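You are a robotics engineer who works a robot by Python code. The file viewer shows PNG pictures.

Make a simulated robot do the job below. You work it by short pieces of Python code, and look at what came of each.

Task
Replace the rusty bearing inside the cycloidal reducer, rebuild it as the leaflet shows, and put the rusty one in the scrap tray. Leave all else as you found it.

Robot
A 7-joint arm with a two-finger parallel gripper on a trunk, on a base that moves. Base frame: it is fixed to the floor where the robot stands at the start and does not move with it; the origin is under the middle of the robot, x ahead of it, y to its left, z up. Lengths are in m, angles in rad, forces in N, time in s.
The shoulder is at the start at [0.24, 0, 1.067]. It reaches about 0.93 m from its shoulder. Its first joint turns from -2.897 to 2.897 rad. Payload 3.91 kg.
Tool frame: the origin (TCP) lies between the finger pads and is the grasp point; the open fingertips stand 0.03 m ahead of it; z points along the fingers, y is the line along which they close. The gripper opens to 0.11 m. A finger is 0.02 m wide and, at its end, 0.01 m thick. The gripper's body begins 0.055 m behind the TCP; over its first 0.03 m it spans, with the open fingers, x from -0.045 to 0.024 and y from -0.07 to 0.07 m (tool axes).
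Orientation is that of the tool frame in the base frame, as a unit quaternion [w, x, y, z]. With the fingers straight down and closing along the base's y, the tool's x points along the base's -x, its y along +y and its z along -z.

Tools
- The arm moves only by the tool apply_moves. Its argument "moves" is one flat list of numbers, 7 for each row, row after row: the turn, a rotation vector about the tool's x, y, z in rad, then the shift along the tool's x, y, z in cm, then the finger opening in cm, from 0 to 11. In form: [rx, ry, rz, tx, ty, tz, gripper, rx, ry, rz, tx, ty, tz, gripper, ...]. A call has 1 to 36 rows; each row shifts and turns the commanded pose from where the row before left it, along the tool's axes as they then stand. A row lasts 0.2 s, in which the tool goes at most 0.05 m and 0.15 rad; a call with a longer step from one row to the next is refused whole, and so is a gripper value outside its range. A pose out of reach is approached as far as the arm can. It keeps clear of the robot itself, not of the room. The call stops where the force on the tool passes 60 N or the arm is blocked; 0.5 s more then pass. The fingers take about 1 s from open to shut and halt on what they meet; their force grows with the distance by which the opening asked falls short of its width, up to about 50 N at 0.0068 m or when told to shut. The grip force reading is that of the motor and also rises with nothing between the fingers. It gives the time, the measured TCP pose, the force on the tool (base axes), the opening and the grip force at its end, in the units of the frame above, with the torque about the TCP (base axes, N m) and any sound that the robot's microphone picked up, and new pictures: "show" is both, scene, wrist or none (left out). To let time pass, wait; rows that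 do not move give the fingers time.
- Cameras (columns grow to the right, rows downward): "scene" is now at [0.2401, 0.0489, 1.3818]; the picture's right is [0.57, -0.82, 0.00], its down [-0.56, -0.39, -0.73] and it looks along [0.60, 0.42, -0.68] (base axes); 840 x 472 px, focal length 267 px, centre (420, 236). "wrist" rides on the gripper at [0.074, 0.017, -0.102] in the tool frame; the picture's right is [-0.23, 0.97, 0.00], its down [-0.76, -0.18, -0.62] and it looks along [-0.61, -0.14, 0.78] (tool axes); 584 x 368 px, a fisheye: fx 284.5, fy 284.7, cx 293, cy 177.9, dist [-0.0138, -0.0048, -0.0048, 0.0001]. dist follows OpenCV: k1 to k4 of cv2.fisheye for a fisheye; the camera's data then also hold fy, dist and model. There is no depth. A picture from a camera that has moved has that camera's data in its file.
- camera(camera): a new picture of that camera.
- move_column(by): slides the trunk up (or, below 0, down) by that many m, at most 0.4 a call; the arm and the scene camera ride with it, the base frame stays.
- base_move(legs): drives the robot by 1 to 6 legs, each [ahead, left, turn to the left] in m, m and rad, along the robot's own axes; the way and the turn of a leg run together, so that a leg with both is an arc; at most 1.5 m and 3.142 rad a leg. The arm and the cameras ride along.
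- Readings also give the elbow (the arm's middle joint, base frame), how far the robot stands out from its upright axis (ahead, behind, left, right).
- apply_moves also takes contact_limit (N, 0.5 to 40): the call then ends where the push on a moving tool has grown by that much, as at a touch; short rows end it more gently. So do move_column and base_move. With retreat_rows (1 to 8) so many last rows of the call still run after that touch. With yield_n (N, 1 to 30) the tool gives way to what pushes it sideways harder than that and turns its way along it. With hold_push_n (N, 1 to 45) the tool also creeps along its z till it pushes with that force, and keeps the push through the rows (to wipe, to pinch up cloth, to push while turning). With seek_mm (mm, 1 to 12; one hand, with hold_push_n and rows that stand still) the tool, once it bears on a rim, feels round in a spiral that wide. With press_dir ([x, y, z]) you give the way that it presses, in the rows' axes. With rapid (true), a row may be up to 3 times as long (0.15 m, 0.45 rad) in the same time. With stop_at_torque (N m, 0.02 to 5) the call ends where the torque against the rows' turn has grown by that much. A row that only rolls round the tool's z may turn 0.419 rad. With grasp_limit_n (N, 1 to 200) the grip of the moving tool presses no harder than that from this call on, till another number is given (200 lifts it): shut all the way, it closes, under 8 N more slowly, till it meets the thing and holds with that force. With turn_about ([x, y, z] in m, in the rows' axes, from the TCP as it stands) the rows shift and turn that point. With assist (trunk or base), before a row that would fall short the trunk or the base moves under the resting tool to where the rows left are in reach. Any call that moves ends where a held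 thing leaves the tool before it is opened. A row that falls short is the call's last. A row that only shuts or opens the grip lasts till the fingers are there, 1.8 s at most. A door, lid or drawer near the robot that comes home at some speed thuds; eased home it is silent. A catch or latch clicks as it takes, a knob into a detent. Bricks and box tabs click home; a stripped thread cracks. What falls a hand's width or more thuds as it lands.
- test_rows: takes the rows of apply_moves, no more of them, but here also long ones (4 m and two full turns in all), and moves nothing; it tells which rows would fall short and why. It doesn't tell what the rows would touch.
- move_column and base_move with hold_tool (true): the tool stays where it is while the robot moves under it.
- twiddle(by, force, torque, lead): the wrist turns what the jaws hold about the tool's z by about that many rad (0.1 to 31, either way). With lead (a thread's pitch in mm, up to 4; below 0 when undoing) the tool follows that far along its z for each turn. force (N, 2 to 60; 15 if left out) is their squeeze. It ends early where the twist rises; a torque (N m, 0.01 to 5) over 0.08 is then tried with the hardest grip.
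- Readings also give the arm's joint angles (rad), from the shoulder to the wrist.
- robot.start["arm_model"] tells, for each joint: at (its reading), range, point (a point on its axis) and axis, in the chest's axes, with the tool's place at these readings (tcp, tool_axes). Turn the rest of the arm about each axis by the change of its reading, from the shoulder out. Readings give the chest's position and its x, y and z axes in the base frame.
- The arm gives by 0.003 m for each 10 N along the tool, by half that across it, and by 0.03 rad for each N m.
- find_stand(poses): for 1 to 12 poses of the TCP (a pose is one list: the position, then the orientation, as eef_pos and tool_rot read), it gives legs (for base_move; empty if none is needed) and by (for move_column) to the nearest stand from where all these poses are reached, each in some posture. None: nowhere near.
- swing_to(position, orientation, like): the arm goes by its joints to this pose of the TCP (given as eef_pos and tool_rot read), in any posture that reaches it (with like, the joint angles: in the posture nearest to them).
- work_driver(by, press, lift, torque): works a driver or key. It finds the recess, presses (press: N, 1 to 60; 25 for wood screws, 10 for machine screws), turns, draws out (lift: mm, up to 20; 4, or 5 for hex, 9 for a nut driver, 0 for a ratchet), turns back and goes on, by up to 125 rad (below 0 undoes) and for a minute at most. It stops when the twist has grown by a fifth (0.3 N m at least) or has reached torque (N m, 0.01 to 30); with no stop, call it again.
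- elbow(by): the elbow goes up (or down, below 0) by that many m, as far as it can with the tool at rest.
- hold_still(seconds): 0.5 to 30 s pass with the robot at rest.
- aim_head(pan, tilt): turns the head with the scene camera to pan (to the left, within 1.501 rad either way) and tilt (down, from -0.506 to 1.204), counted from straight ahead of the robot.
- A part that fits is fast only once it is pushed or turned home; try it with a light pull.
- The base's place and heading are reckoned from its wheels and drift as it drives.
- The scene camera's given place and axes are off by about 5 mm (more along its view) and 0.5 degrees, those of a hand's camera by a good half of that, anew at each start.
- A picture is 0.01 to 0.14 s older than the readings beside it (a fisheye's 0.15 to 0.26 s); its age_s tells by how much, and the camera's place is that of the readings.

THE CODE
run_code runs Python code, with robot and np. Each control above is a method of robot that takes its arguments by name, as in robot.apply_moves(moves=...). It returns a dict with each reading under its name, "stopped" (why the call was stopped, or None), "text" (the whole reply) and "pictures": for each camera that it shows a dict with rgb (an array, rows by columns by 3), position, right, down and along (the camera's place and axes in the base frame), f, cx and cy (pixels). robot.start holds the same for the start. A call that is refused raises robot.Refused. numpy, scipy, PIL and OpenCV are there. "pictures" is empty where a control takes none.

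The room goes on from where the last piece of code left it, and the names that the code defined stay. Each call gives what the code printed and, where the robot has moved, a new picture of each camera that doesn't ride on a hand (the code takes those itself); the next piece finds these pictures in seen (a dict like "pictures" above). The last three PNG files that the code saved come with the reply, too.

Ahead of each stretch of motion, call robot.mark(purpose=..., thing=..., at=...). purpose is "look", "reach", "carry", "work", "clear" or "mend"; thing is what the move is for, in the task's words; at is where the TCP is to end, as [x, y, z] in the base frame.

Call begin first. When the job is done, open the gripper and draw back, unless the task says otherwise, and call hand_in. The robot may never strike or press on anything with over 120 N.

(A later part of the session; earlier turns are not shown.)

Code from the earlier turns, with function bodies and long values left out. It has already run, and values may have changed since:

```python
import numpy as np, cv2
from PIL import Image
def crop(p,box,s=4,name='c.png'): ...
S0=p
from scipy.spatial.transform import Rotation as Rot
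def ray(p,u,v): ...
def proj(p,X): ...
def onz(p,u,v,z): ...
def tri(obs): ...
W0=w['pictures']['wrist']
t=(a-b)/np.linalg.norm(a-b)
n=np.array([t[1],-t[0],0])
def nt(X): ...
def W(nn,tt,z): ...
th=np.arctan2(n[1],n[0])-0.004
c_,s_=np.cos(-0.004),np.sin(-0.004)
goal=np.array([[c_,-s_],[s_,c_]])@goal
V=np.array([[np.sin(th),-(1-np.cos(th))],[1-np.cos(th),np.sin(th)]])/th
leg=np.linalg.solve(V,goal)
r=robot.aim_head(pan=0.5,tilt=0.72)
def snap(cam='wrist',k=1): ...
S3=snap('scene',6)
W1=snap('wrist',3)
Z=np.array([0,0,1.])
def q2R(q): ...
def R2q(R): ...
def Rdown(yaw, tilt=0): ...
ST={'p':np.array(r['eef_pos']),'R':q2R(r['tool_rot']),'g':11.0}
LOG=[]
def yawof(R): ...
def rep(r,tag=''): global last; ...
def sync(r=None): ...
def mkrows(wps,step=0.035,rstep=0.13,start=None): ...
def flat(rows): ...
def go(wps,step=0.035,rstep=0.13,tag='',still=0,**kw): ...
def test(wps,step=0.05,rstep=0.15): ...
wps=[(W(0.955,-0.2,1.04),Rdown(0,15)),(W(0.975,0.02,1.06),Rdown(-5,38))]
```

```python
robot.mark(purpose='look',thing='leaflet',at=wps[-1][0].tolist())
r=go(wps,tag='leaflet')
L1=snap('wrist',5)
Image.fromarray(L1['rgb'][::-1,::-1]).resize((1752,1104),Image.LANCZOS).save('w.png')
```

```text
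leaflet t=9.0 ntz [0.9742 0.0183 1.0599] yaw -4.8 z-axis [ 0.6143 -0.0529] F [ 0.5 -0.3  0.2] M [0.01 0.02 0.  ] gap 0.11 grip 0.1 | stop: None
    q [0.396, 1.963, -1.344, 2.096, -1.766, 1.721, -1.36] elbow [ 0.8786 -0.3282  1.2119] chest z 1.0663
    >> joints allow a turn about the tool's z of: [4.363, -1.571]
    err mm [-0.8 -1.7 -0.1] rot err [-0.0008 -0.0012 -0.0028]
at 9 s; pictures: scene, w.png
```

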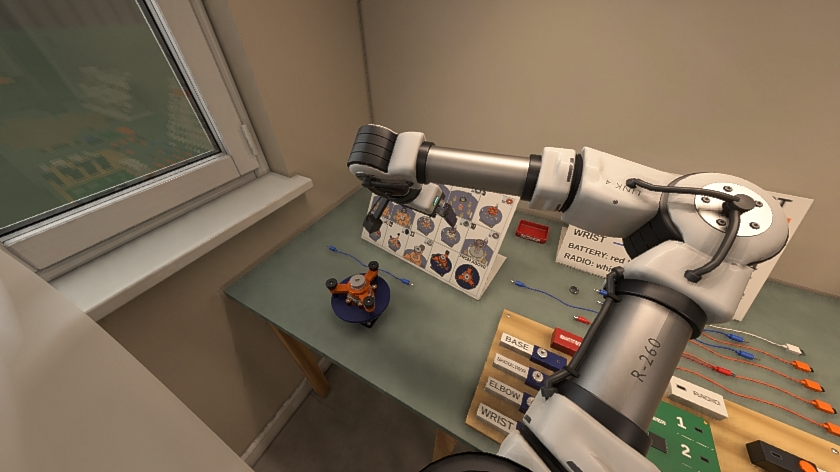

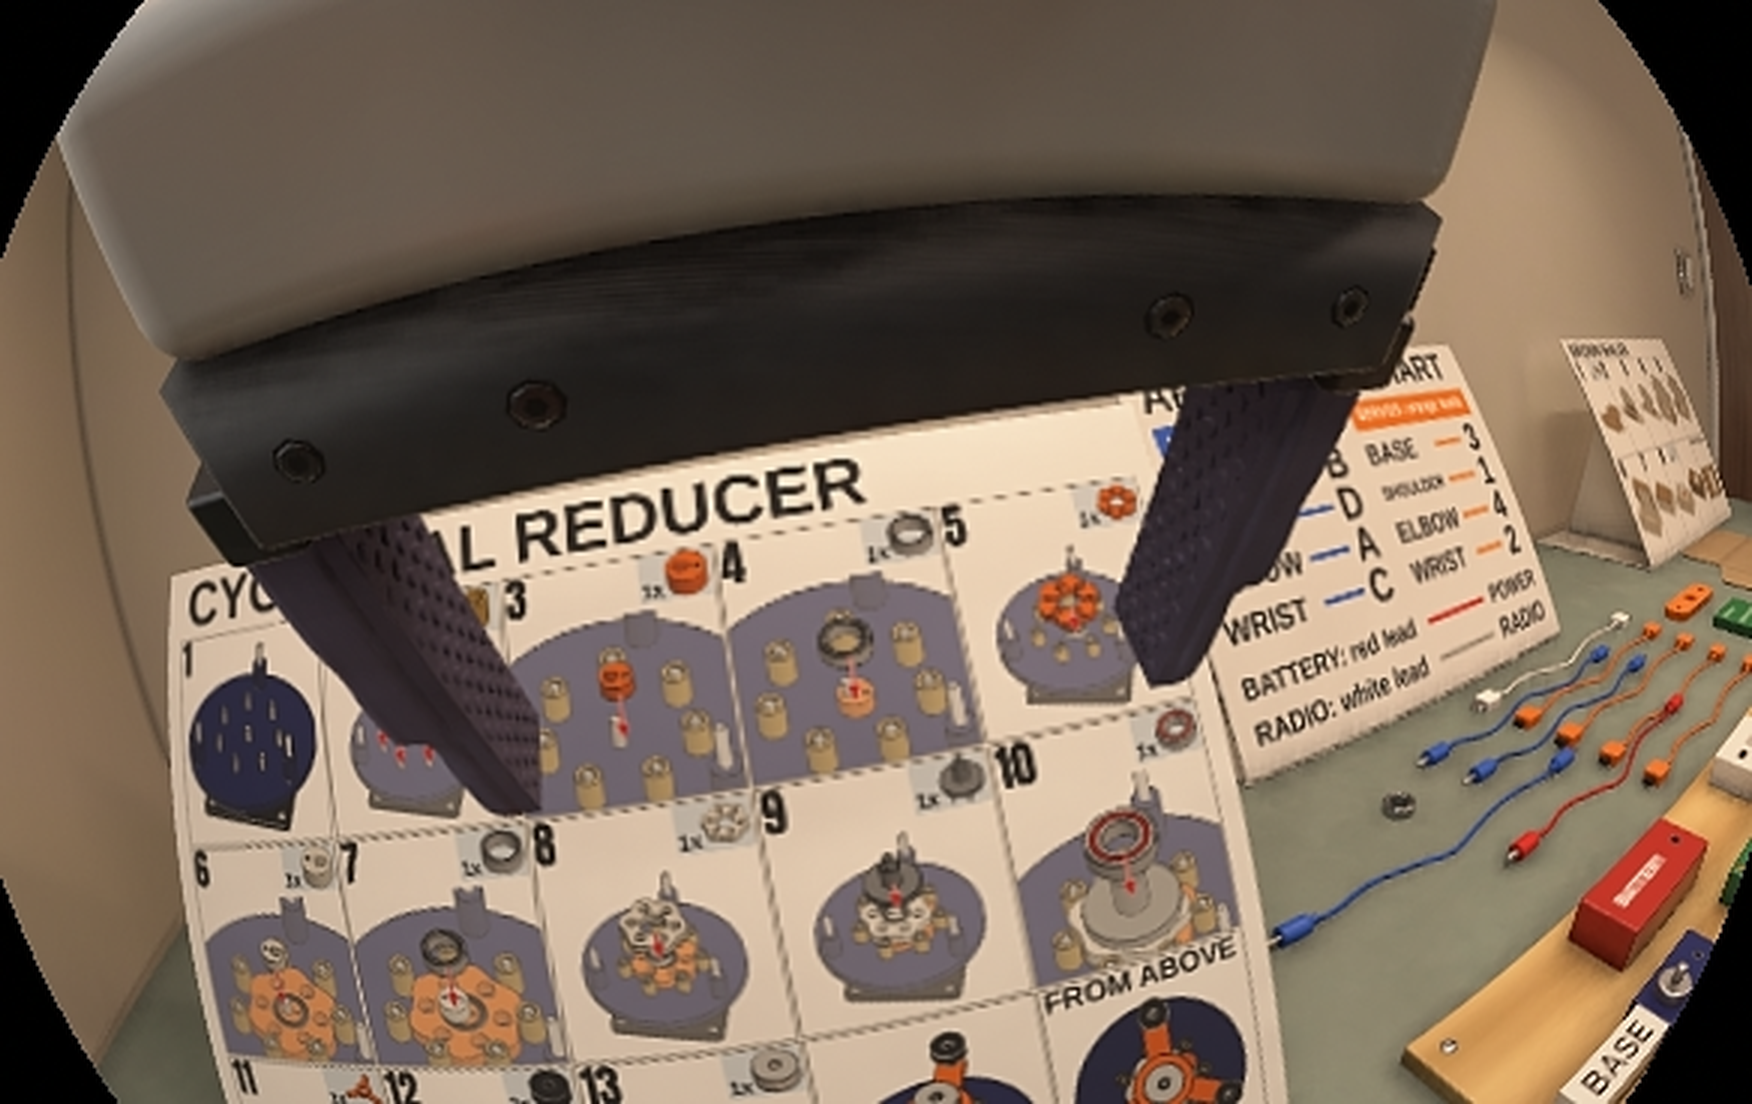

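```python
def wcrop(p,box,s,name):
    # box in upright (180deg-rotated) picture coordinates
    im=Image.fromarray(p['rgb'][::-1,::-1]).crop(box); im=im.resize((int(im.width*s),int(im.height*s)),Image.LANCZOS); im.save(name)
wcrop(L1,(55,255,265,368),8,'a.png')
wcrop(L1,(160,155,425,350),6,'b.png')
wps=[(W(0.945,0.07,0.99),Rdown(-5,25),8.0)]
robot.mark(purpose='reach',thing='output knob of the reducer',at=W(0.828,0.103,0.95).tolist())
r=go(wps,tag='leaflet2')
L2=snap('wrist',5)
wcrop(L2,(0,100,584,368),3,'w.png')
```

```text
leaflet2 t=10.0 ntz [0.9425 0.0693 0.9873] yaw -5.2 z-axis [ 0.4279 -0.039 ] F [-0.7  0.5  0. ] M [-0.02 -0.    0.03] gap 0.0798 grip 0.2 | stop: None
    q [0.234, 1.843, -1.449, 2.026, -1.696, 1.695, -1.271] elbow [ 0.9034 -0.2798  1.166 ] chest z 1.068
    >> joints allow a turn about the tool's z of: [4.363, -1.745]
    err mm [-2.5 -0.7 -2.7] rot err [ 0.0016 -0.0078  0.0036]
at 10 s; pictures: scene, a.png, b.png, w.png
```

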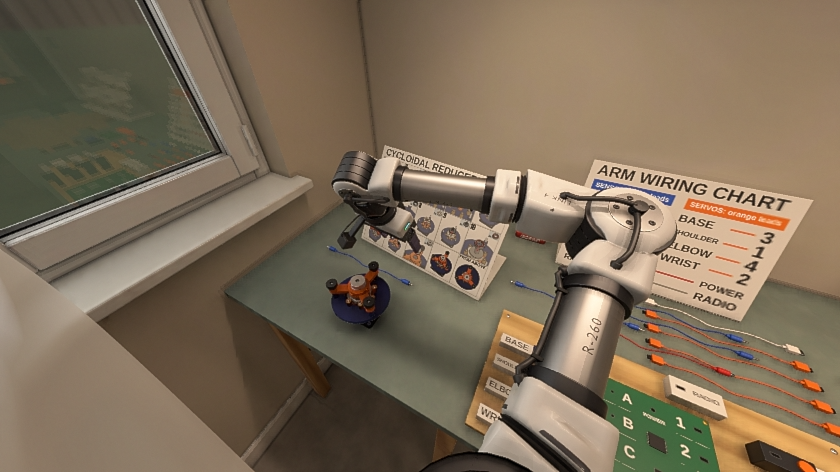

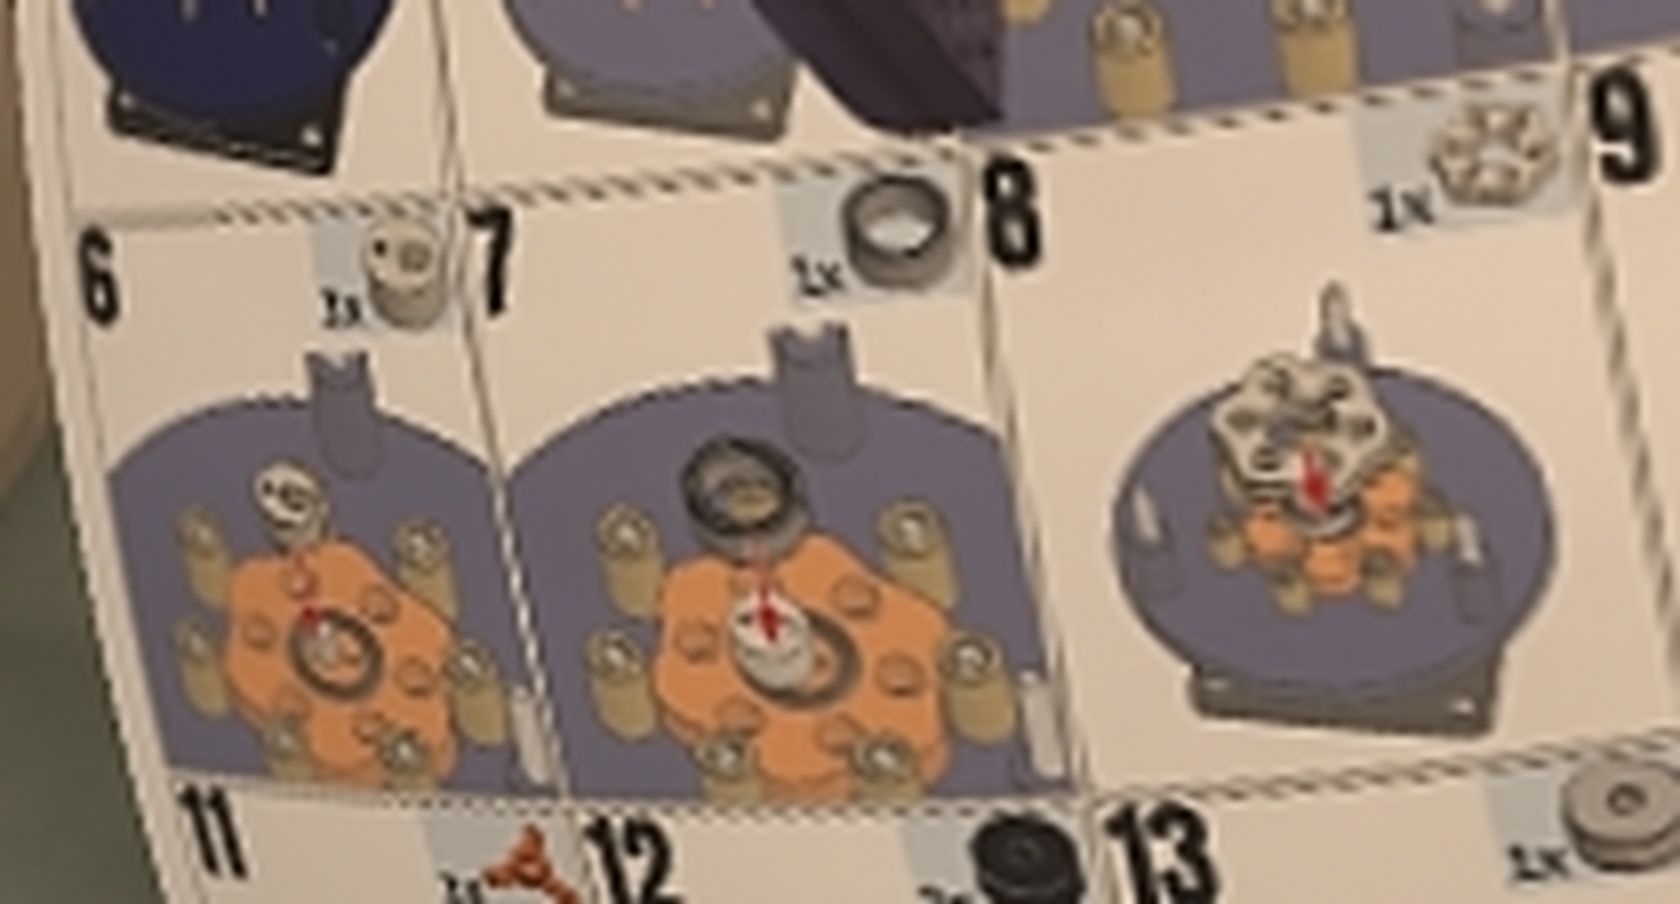

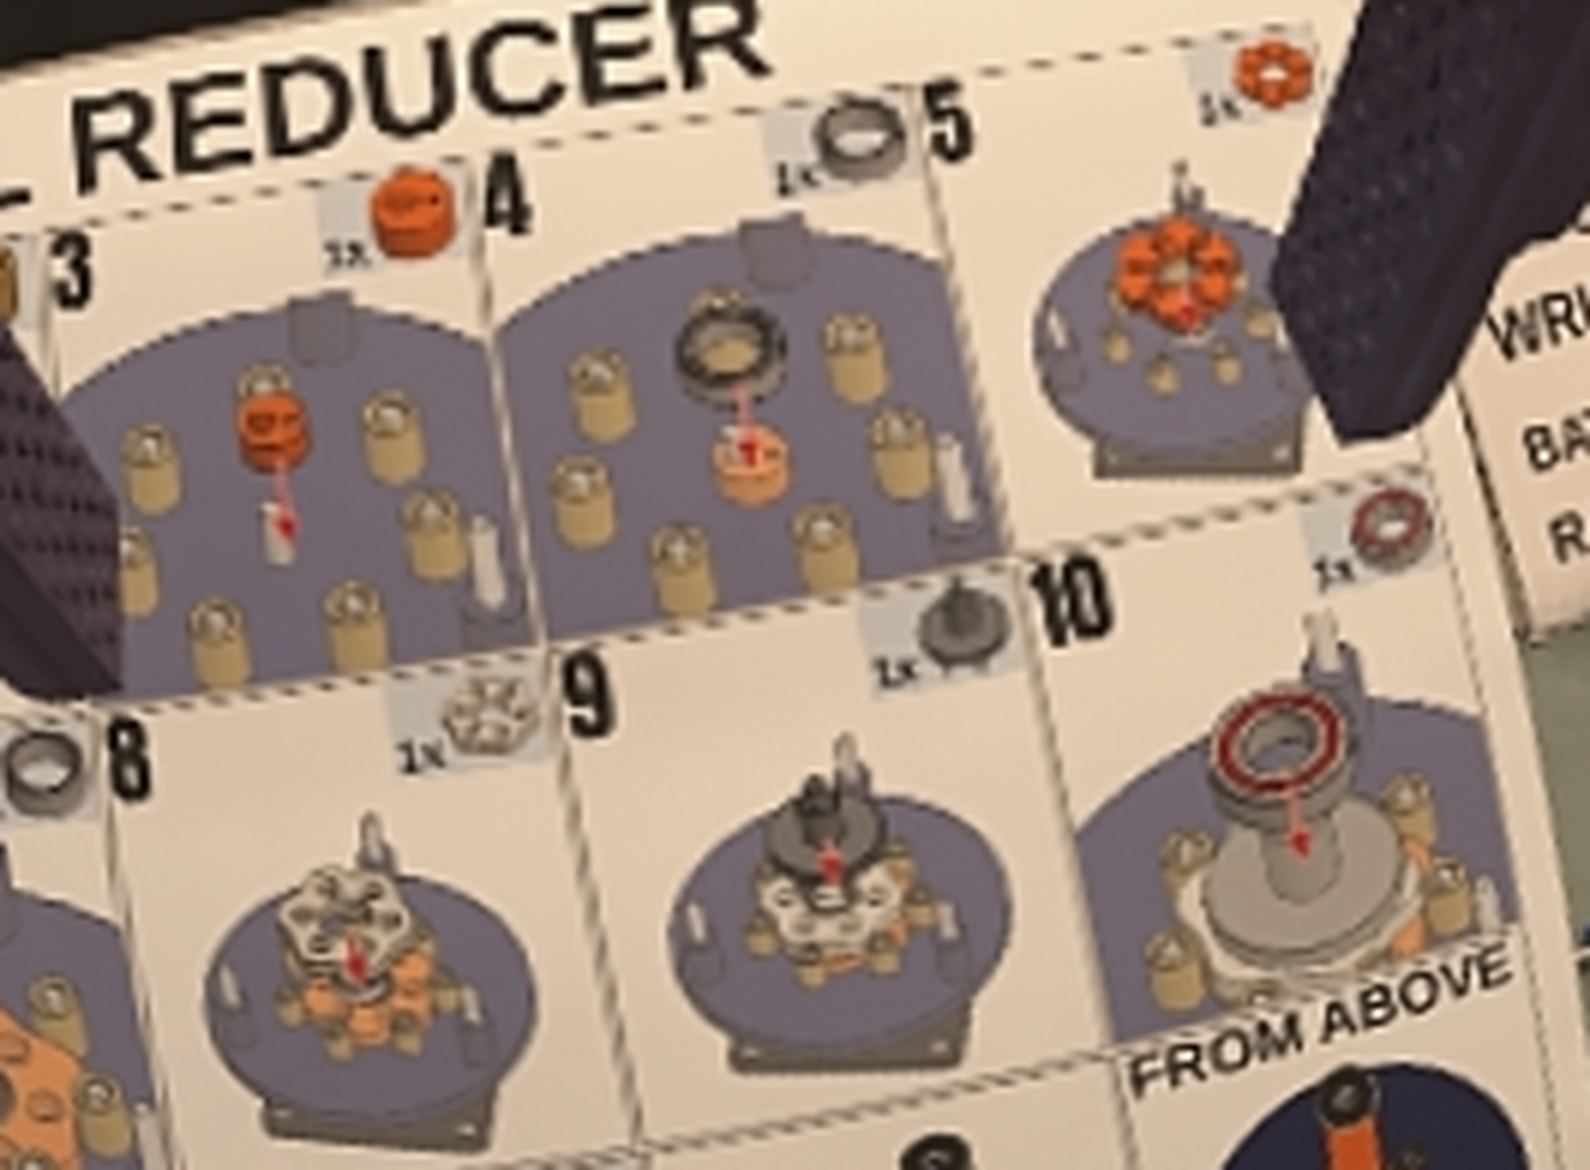

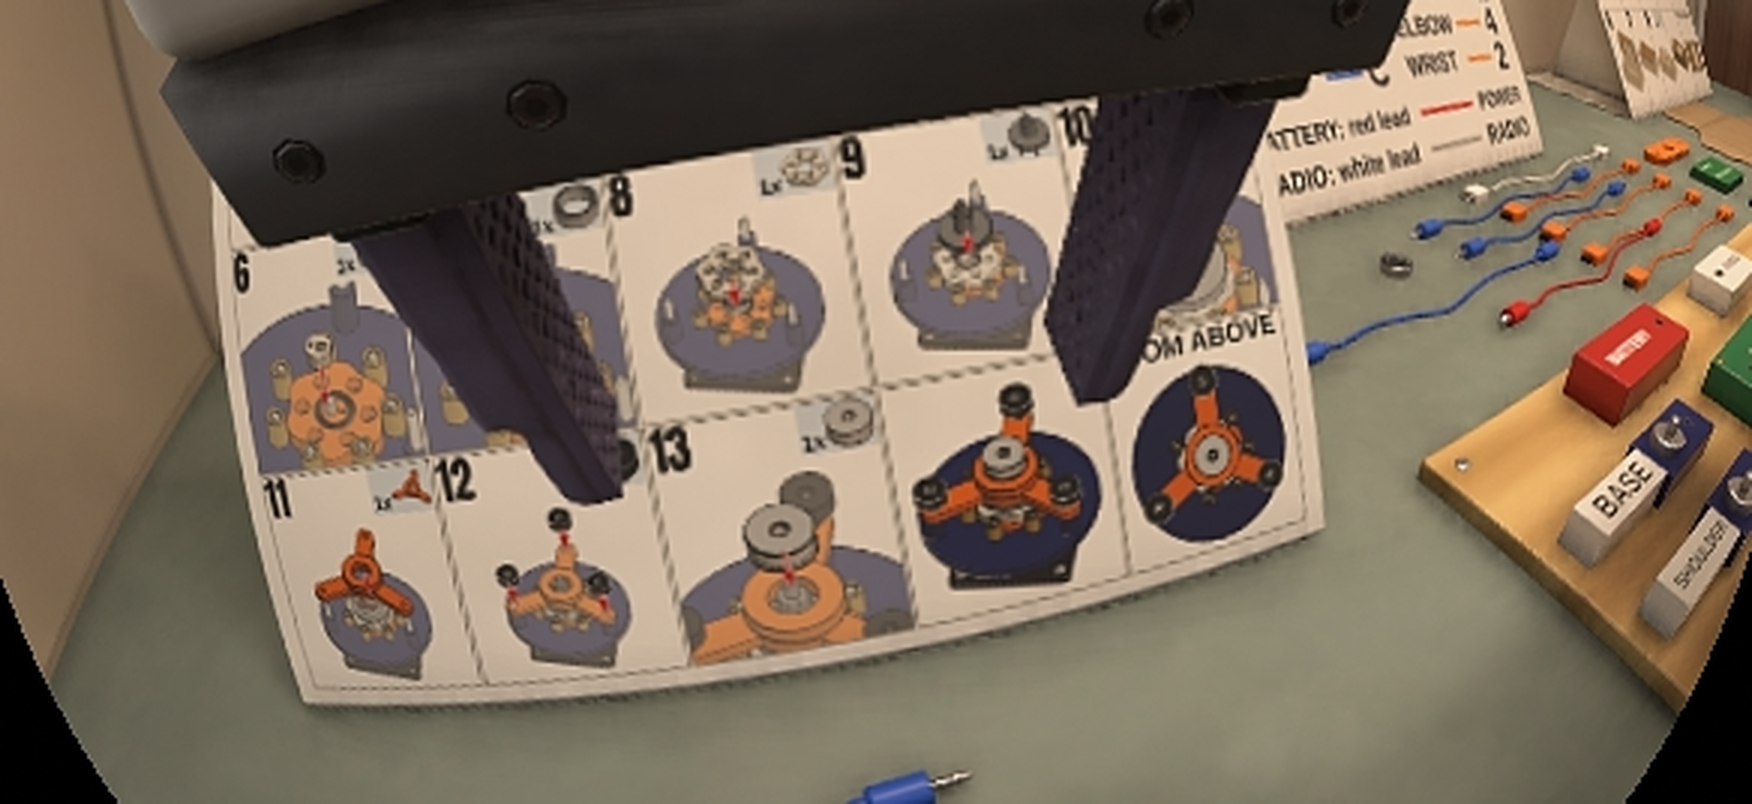

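```python
wcrop(L2,(85,220,445,340),5,'a.png')
sync()
wps=[(W(0.85,0.10,0.995),Rdown(0,0),6.0)]
r=go(wps,tag='above',still=1)
A1=snap('wrist',5); A1['tool']=(np.array(r['eef_pos']),q2R(r['tool_rot']))
wcrop(A1,(0,100,584,368),3,'w.png')
r=robot.hold_still(seconds=0.5); rep(r)
```

```text
above t=11.3 ntz [0.8517 0.0965 0.9988] yaw 0.4 z-axis [-0.0059  0.0009] F [-0.2 -0.4 -0.7] M [ 0.03  0.02 -0.02] gap 0.0602 grip 0.0 | stop: None
    q [0.157, 1.785, -1.346, 1.95, -1.283, 1.693, -1.316] elbow [ 0.9138 -0.2559  1.152 ] chest z 1.0654
    >> joints allow a turn about the tool's z of: [4.363, -1.745]
    err mm [ 1.7 -3.5  3.8] rot err [-0.0009  0.0059 -0.0062]
 t=11.8 ntz [0.8517 0.0967 0.9986] yaw 0.4 z-axis [-0.004   0.0006] F [-0.9  1.2  0.4] M [-0.    0.02  0.03] gap 0.0602 grip 0.1 | stop: None
    q [0.157, 1.785, -1.346, 1.948, -1.283, 1.693, -1.316] elbow [ 0.9138 -0.2559  1.152 ] chest z 1.0654
    >> mean force: [-0.06, -0.14, -0.09]
at 12 s; pictures: scene, a.png, w.png
```

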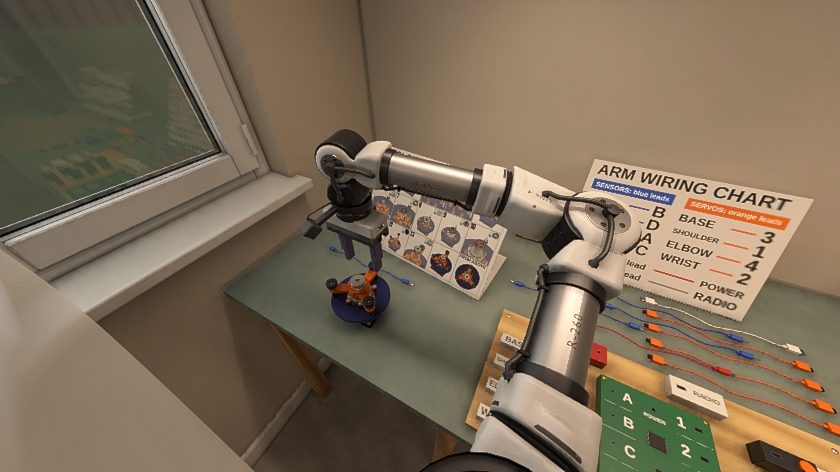

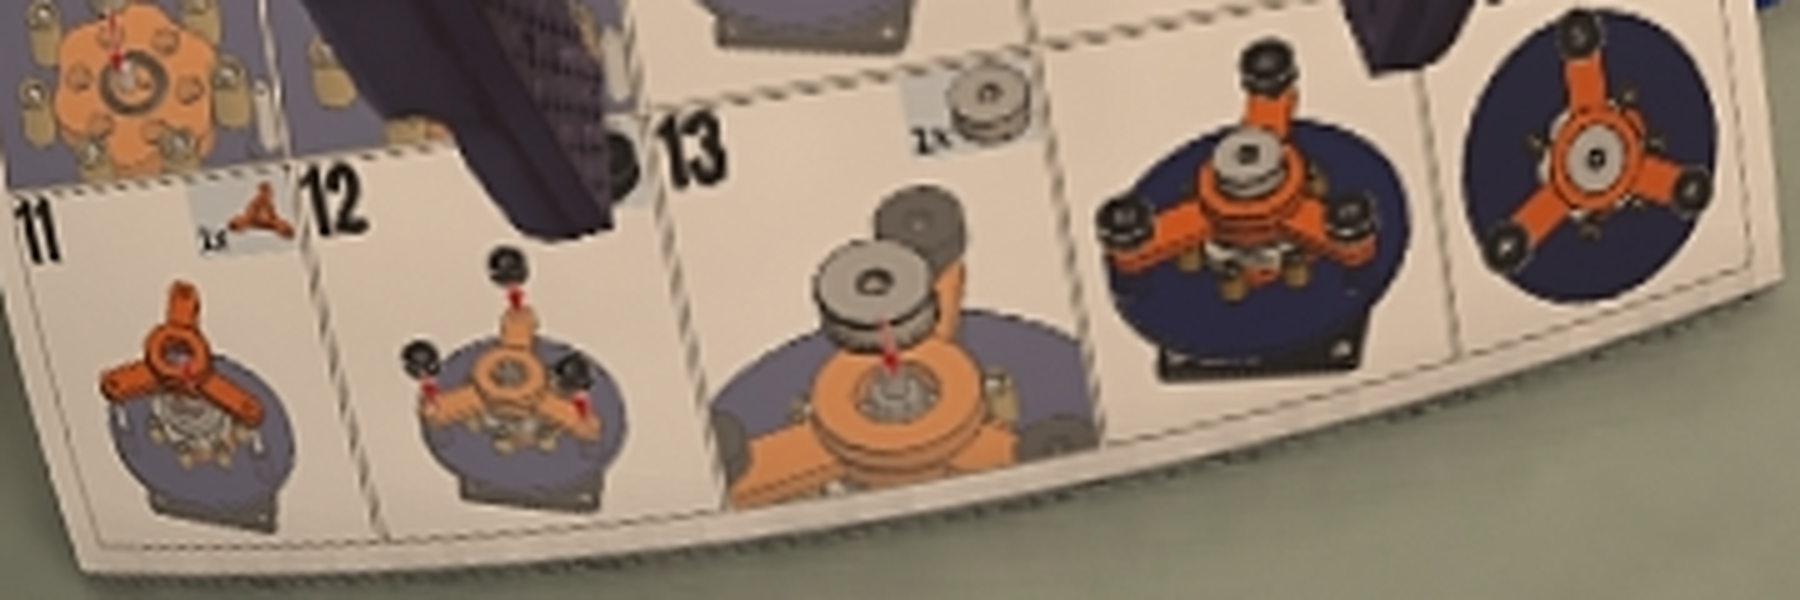

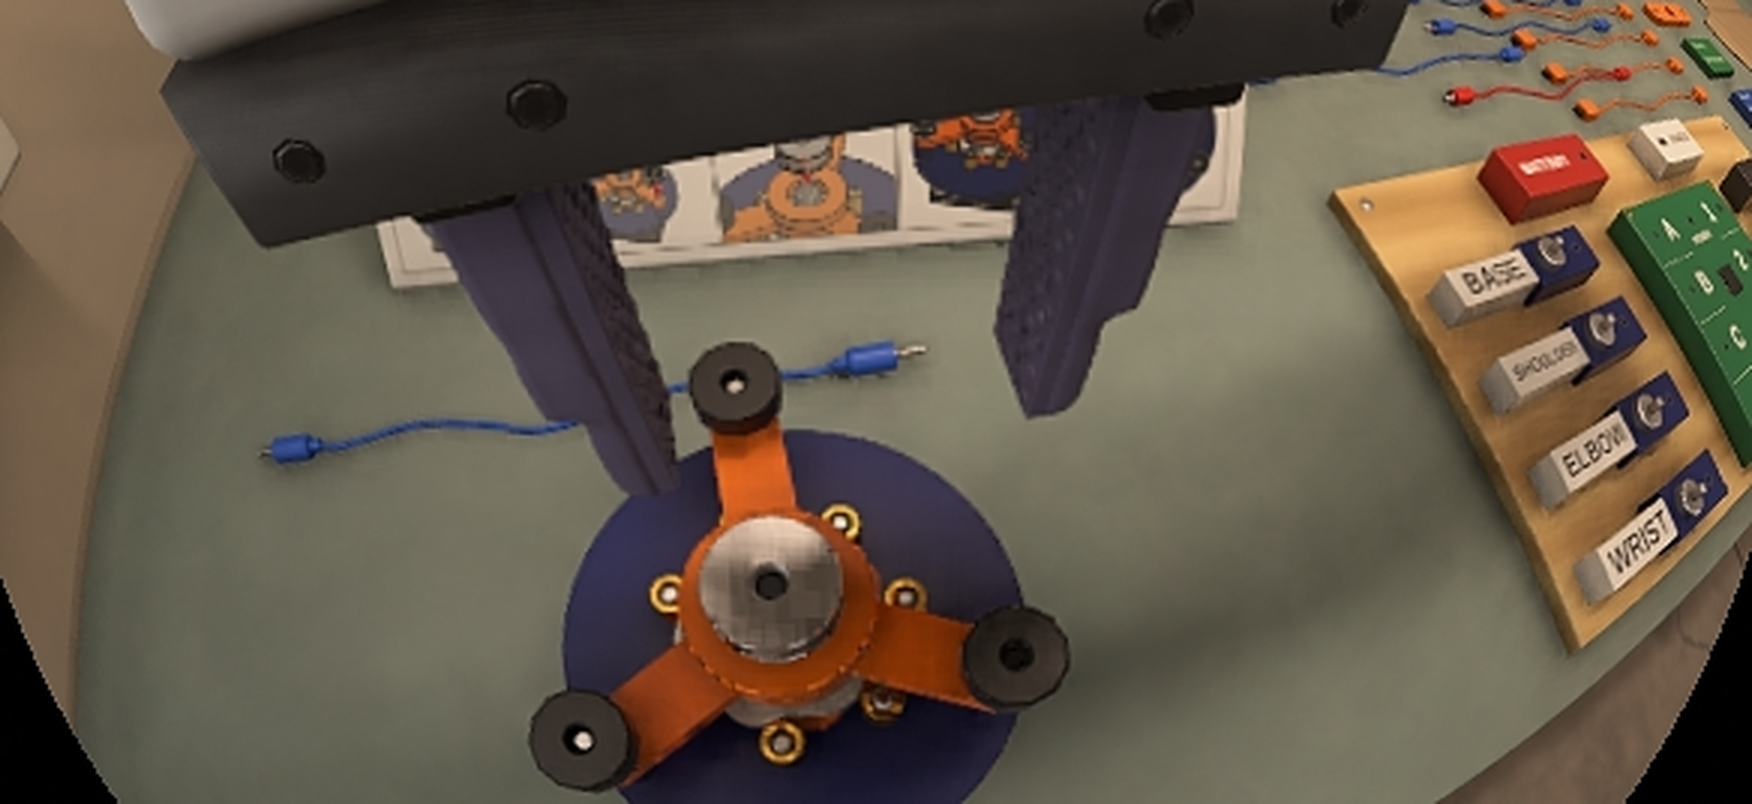

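```python
def camR(p): return np.c_[p['right'],p['down'],p['along']]
R0=q2R([0,0,1,0]); 
for nm,P,tg in (('W1',W1,None),('L1',L1,'leaflet'),('L2',L2,'leaflet2'),('A1',A1,'above')):
    if tg is None: continue
    d=[x for g_,x in LOG if g_==tg][-1]; R=q2R(d['tool_rot']); print(nm,R.T@(P['position']-d['eef_pos']),(R.T@camR(P)).ravel(), d['robot x, y, heading'],d['chest position'])
print(R0.T@(W0['position']-[0.6299,-0.1488,0.9912]),(R0.T@camR(W0)).ravel())
def up(u,v,box,s): # pixel of an upright crop -> raw pixel
    return 583-(box[0]+(u+.5)/s-.5),367-(box[1]+(v+.5)/s-.5)
B=(0,100)
for nm,uv,uv3 in (('knob',(771,585),(508,368)),('A',(583,740),(198,400)),('B',(735,385),(703,185)),('C',(1016,655),(646,622))):
    X,e=tri([(A1,*up(*uv,B,3)),(S3,315+uv3[0]/12-.5,250+uv3[1]/12-.5)]);print(nm,nt(X),e, nt(onz(A1,*up(*uv,B,3),0.92)))
wcrop(A1,(165,205,375,368),7,'w.png')
```

```text
L1 [ 0.0731  0.0166 -0.1035] [-0.2264 -0.7613 -0.6076  0.9741 -0.1757 -0.1427  0.0019 -0.6242  0.7813] [0.3793, -0.1268, 0.309] [0.5109, -0.0837, 1.0663]
L2 [ 0.0734  0.0152 -0.1029] [-0.2247 -0.7629 -0.6061  0.9744 -0.1778 -0.1374 -0.0028 -0.6214  0.7835] [0.3793, -0.1268, 0.309] [0.5097, -0.0842, 1.068]
A1 [ 0.0741  0.0171 -0.1032] [-0.2268 -0.7606 -0.6083  0.974  -0.1771 -0.1416 -0.     -0.6246  0.781 ] [0.3793, -0.1268, 0.309] [0.51, -0.0826, 1.0654]
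[ 0.0741  0.0165 -0.1023] [-0.2261 -0.7622 -0.6065  0.9741 -0.1766 -0.1413  0.0006 -0.6227  0.7824]
knob [0.8428 0.1225 0.9054] [array([-0.3,  1.4]), array([-0.4,  0.3])] [0.8371 0.1222 0.92  ]
A [0.8122 0.1747 0.8989] [array([-0.7,  1.2]), array([-0.5,  0.1])] [0.8079 0.1689 0.92  ]
B [0.9058 0.1236 0.896 ] [array([0.1, 1. ]), array([-0.2,  0.3])] [0.89   0.1224 0.92  ]
C [0.8137 0.069  0.8969] [array([-0.1,  0.7]), array([-0.2,  0.2])] [0.8092 0.0742 0.92  ]
at 12 s; pictures: w.png
```

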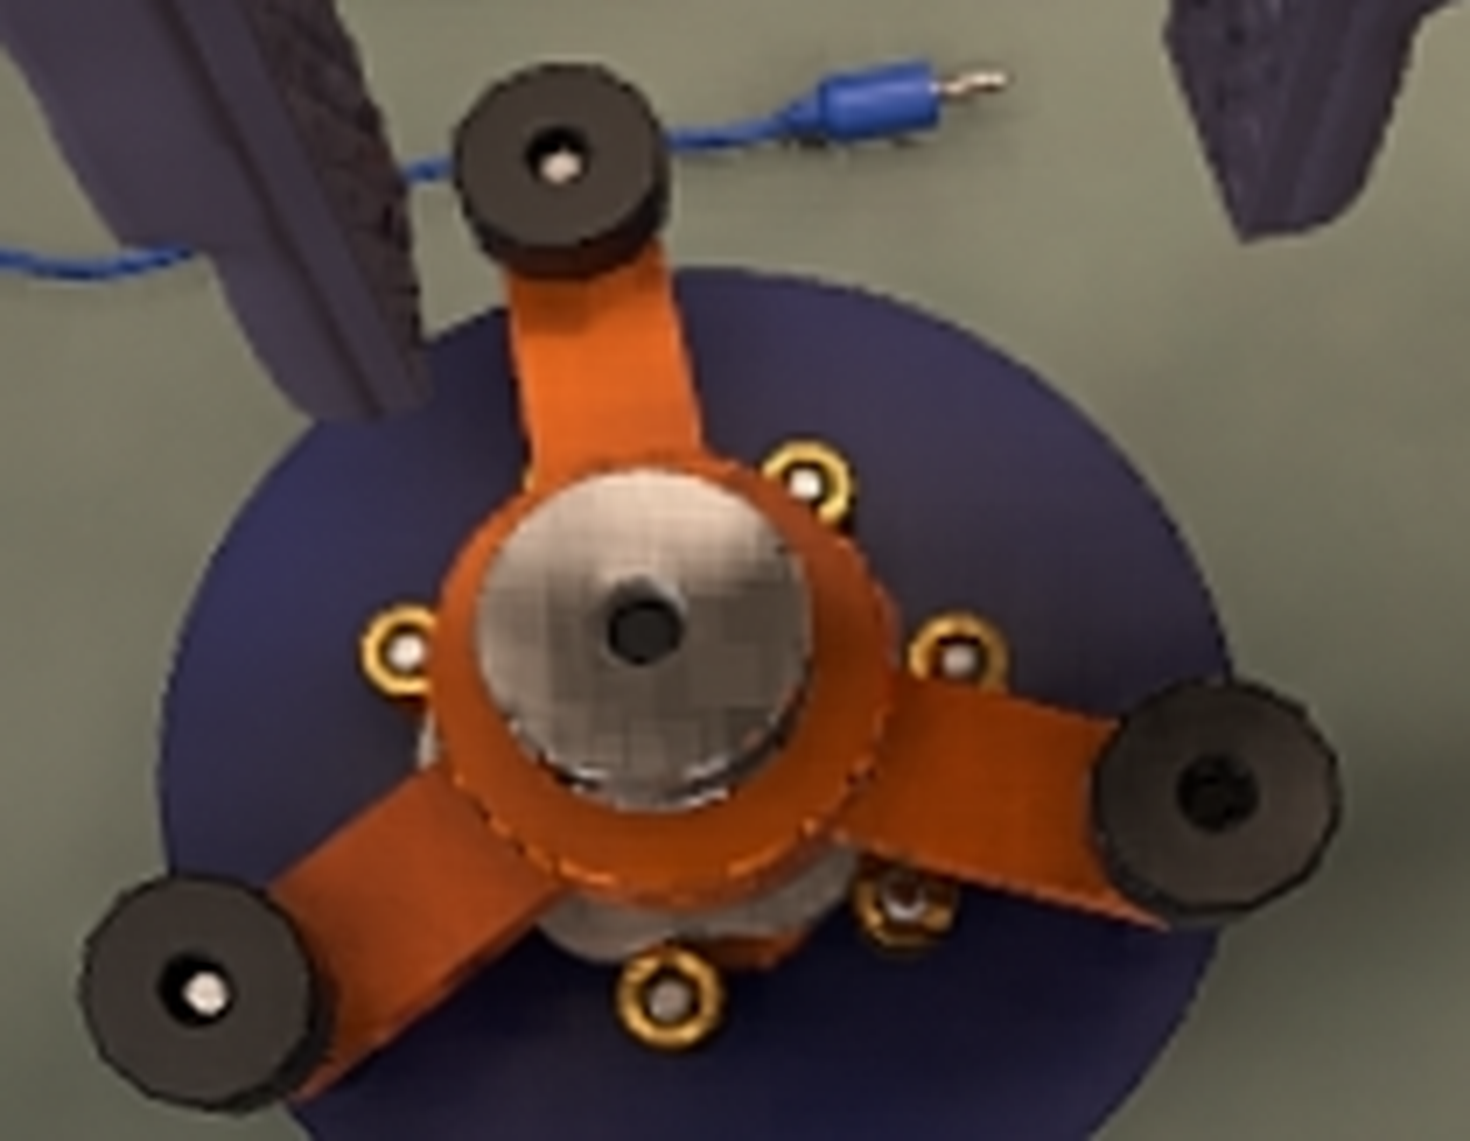

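```python
PIC={'W1':W1,'L1':L1,'L2':L2,'A1':A1}
def shot(name,k=4):
    P=snap('wrist',k); P['tool']=(np.array(last['eef_pos']),q2R(last['tool_rot'])); P['cmd']=(ST['p'].copy(),ST['R'].copy()); P['q']=last['joint angles']; PIC[name]=P; return P
sync()
robot.mark(purpose='reach',thing='pulley of the reducer',at=W(0.839,0.122,0.968).tolist())
r=go([(W(0.839,0.122,0.968),Rdown(-60),4.6)],tag='pre',still=1)
A2=shot('A2')
wcrop(A2,(130,130,450,368),5,'w.png')
```

```text
pre t=14.0 ntz [0.8378 0.1262 0.9674] yaw -60.2 z-axis [-0.0025 -0.0031] F [0.7 0.5 0. ] M [-0.05  0.01 -0.03] gap 0.0456 grip 0.0 | stop: None
    q [0.086, 1.866, -1.491, 1.93, -1.262, 1.541, -0.243] elbow [ 0.9033 -0.2286  1.1734] chest z 1.0654
    >> joints allow a turn about the tool's z of: [3.316, -2.793]
    err mm [-1.2  4.2 -0.6] rot err [ 0.0037 -0.0014  0.0027]
at 14 s; pictures: scene, w.png
```

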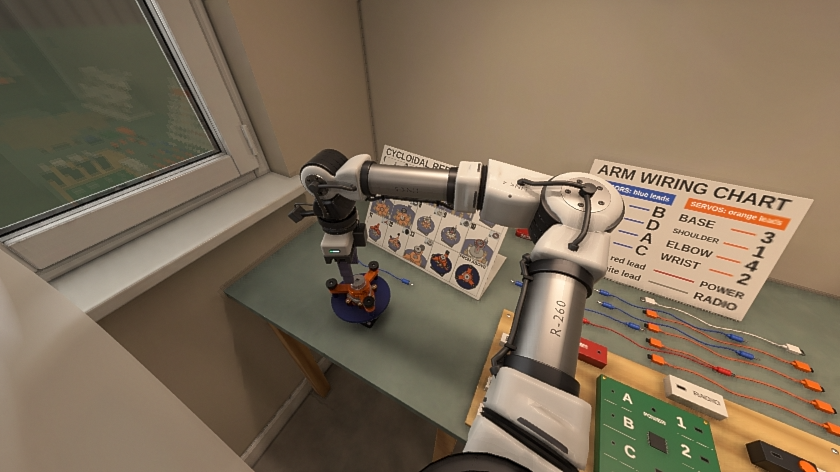

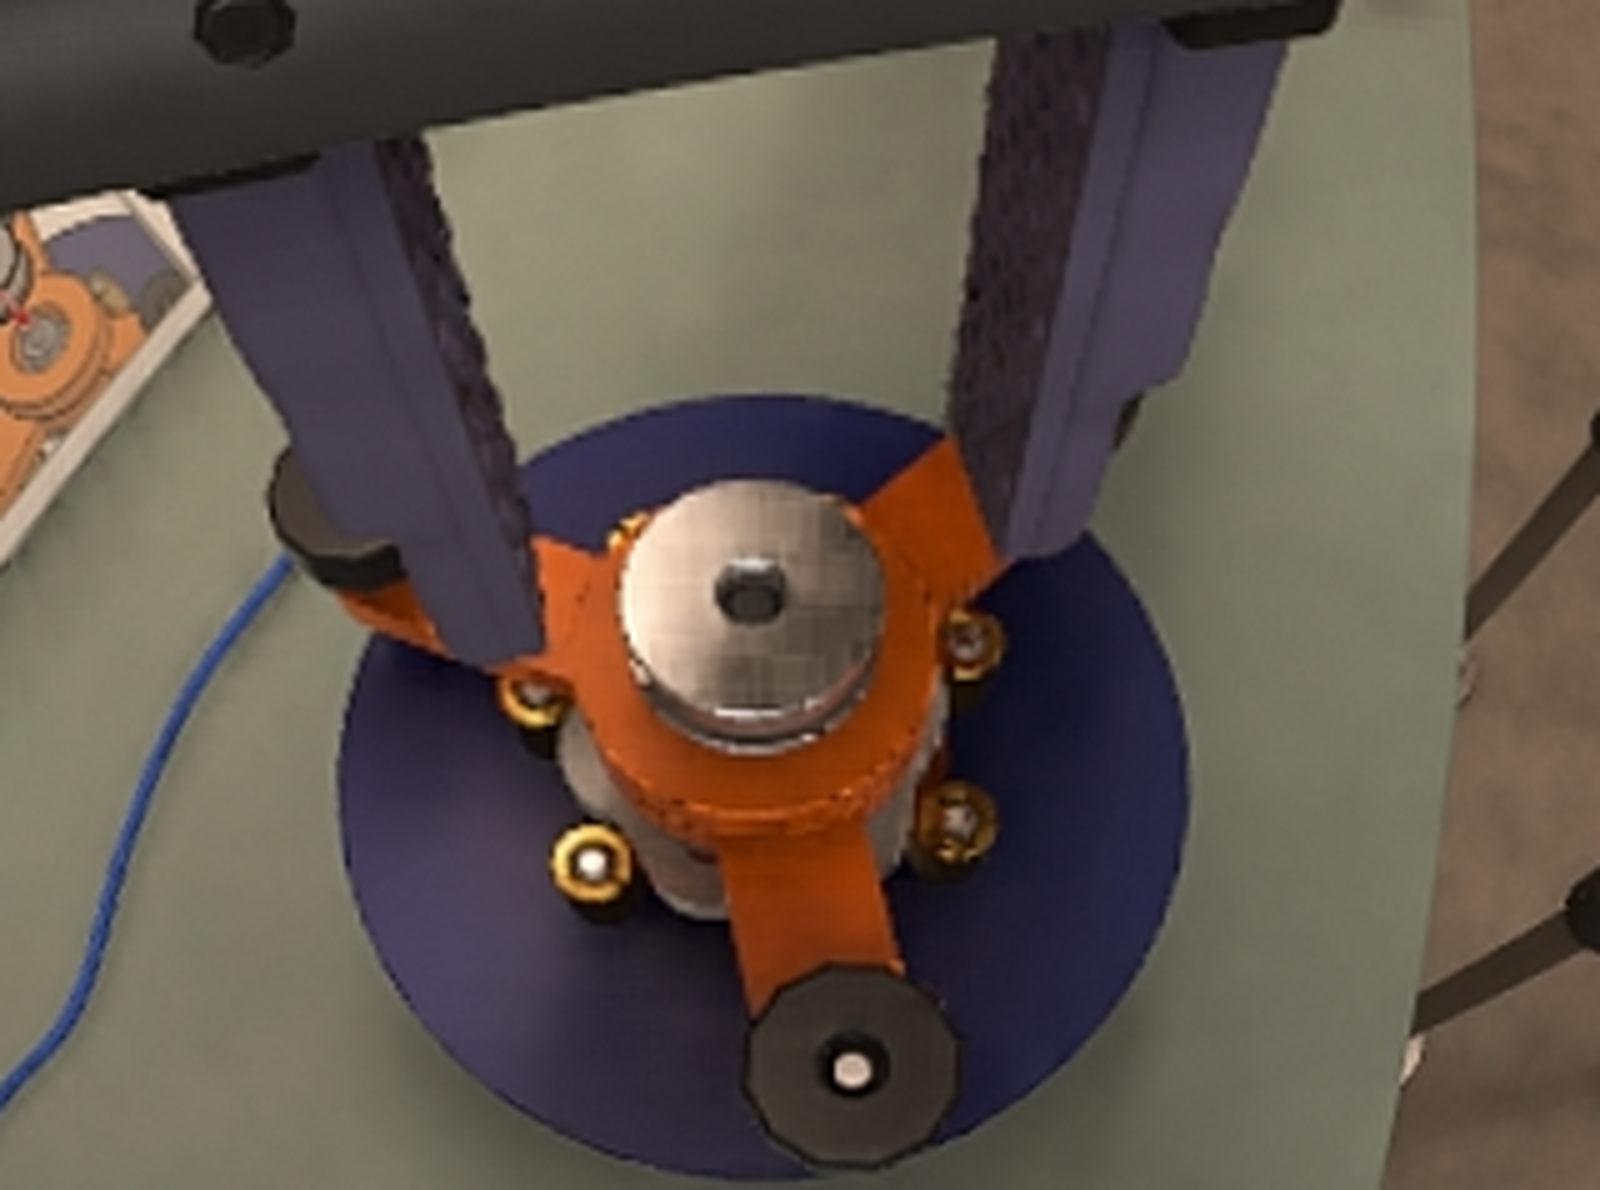

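```python
AM=robot.start['arm_model']
def fk(q):
    T=np.eye(4)
    for i in range(7):
        Ri=Rot.from_rotvec(np.array(AM['axis'][i])/np.linalg.norm(AM['axis'][i])*(q[i]-AM['at'][i])).as_matrix(); pt=np.array(AM['point'][i])
        Ti=np.eye(4);Ti[:3,:3]=Ri;Ti[:3,3]=pt-Ri@pt; T=T@Ti
    return T[:3,:3]@AM['tcp']+T[:3,3],T[:3,:3]@np.array(AM['tool_axes']).T
HD=0.309;RC=Rot.from_rotvec([0,0,HD]).as_matrix();PC=np.array([0.5103,-0.0832,1.067])
def fkw(q):
    p,R=fk(q);return PC+RC@p,RC@R
TC=np.array([0.074,0.0167,-0.1023]); RTC=Rot.from_matrix(R0.T@camR(W0)).as_matrix()
for k in ('leaflet','leaflet2','above','','pre'):
    d=[x for g_,x in LOG if g_==k][-1];p,R=fkw(d['joint angles'])
    print(k,(nt(p-d['eef_pos'])*1000).round(1),Rot.from_matrix(R.T@q2R(d['tool_rot'])).as_rotvec().round(4),d['chest position'])
for k in ('L1','L2','A1','A2'):
    P=PIC[k];Rt=camR(P)@RTC.T;print(k,nt(P['position']-Rt@TC),yawof(Rt),nt(Rt[:,2]))
B2=(130,130);B1=(165,205)
obs=dict(knob=[(A1,*up(644,622,B1,7)),(A2,*up(751,594,B2,5))],
 studA=[(A1,*up(207,992,B1,7)),(A2,*up(852,1070,B2,5))],
 r1=[(A1,*up(406,651,B1,7)),(A2,*up(592,863,B2,5))],
 r2=[(A1,*up(669,998,B1,7)),(A2,*up(966,642,B2,5))])
for k,o in obs.items():
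    X,e=tri(o);print(k,nt(X),e)
print(repr(robot.camera(camera='wrist')['pictures']['wrist']['position']),A2['position'])
```

```text
leaflet [-0.5  0.9  1.6] [-0.0022 -0.0014 -0.0005] [0.5109, -0.0837, 1.0663]
leaflet2 [-1.1  0.7  1.1] [ 0.0022 -0.0007  0.0031] [0.5097, -0.0842, 1.068]
above [-0.8  1.   1.7] [-0.0002  0.002   0.0037] [0.51, -0.0826, 1.0654]
 [-0.2  1.   2.1] [ 0.0006 -0.0004  0.0018] [0.51, -0.0826, 1.0654]
pre [ 0.2 -0.2  1.5] [-0.0011 -0.0015  0.0023] [0.51, -0.0825, 1.0654]
L1 [0.9742 0.018  1.0616] -4.914206216514616 [ 0.6153 -0.0547 -0.7864]
L2 [0.9427 0.0683 0.988 ] -5.063359613885358 [ 0.4275 -0.0352 -0.9033]
A1 [0.8519 0.0969 0.9999] 0.3178397199270639 [-0.0035  0.001  -1.    ]
A2 [0.8386 0.1247 0.9673] -60.102680527463406 [-0.004 -0.002 -1.   ]
knob [0.8437 0.1222 0.908 ] [array([-0.2,  2.4]), array([-2.2, -1.7])]
studA [0.8142 0.1751 0.8966] [array([-0.7,  3.2]), array([-3.5, -2.4])]
r1 [0.8581 0.1534 0.8702] [array([-0.2,  2.7]), array([-2.7, -2. ])]
r2 [0.81   0.1254 0.9143] [array([-0.2, 11.5]), array([-11.5,  -6.1])]
array([0.7179, 0.4363, 1.0696]) [0.7179 0.4363 1.0696]
at 14 s; pictures: none, as the robot has not moved
```

```python
TOOLCAM=dict(W0); TOOLCAM.update(position=TC,right=RTC[:,0],down=RTC[:,1],along=RTC[:,2])
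from PIL import ImageDraw
def tile(items,name,cols=None):
    cols=cols or len(items); w_=max(i.width for i in items);h_=max(i.height for i in items)
    o=Image.new('RGB',(w_*cols,h_*((len(items)+cols-1)//cols)))
    for j,i in enumerate(items): o.paste(i,((j%cols)*w_,(j//cols)*h_))
    o.save(name)
def gam(a,g=0.6): return (255*(a/255.)**g).astype(np.uint8)
ims=[];FB=[]
for P,gap in ((L1,.11),(L2,.08),(A1,.06)):
    for sg in (1,-1):
        pts=[[x,sg*gap/2,z] for x in(-.01,.01) for z in (.03,.02)]
        uv=np.array([583,367])-proj(TOOLCAM,pts); c=(uv.mean(0)-[25,25]).astype(int); FB.append(c)
        im=Image.fromarray(gam(P['rgb'][::-1,::-1])).crop((c[0],c[1],c[0]+50,c[1]+50)).resize((500,500),Image.BICUBIC);d=ImageDraw.Draw(im)
        for u,v in (uv-c+.5)*10: d.ellipse((u-3,v-3,u+3,v+3),fill='red')
        ims.append(im)
tile([ims[i] for i in (0,2,4,1,3,5)],'a.png',3);print(FB)
```

```text
[array([161, 221]), array([358, 182]), array([188, 216]), array([335, 187]), array([207, 213]), array([318, 191])]
at 14 s; pictures: a.png
```

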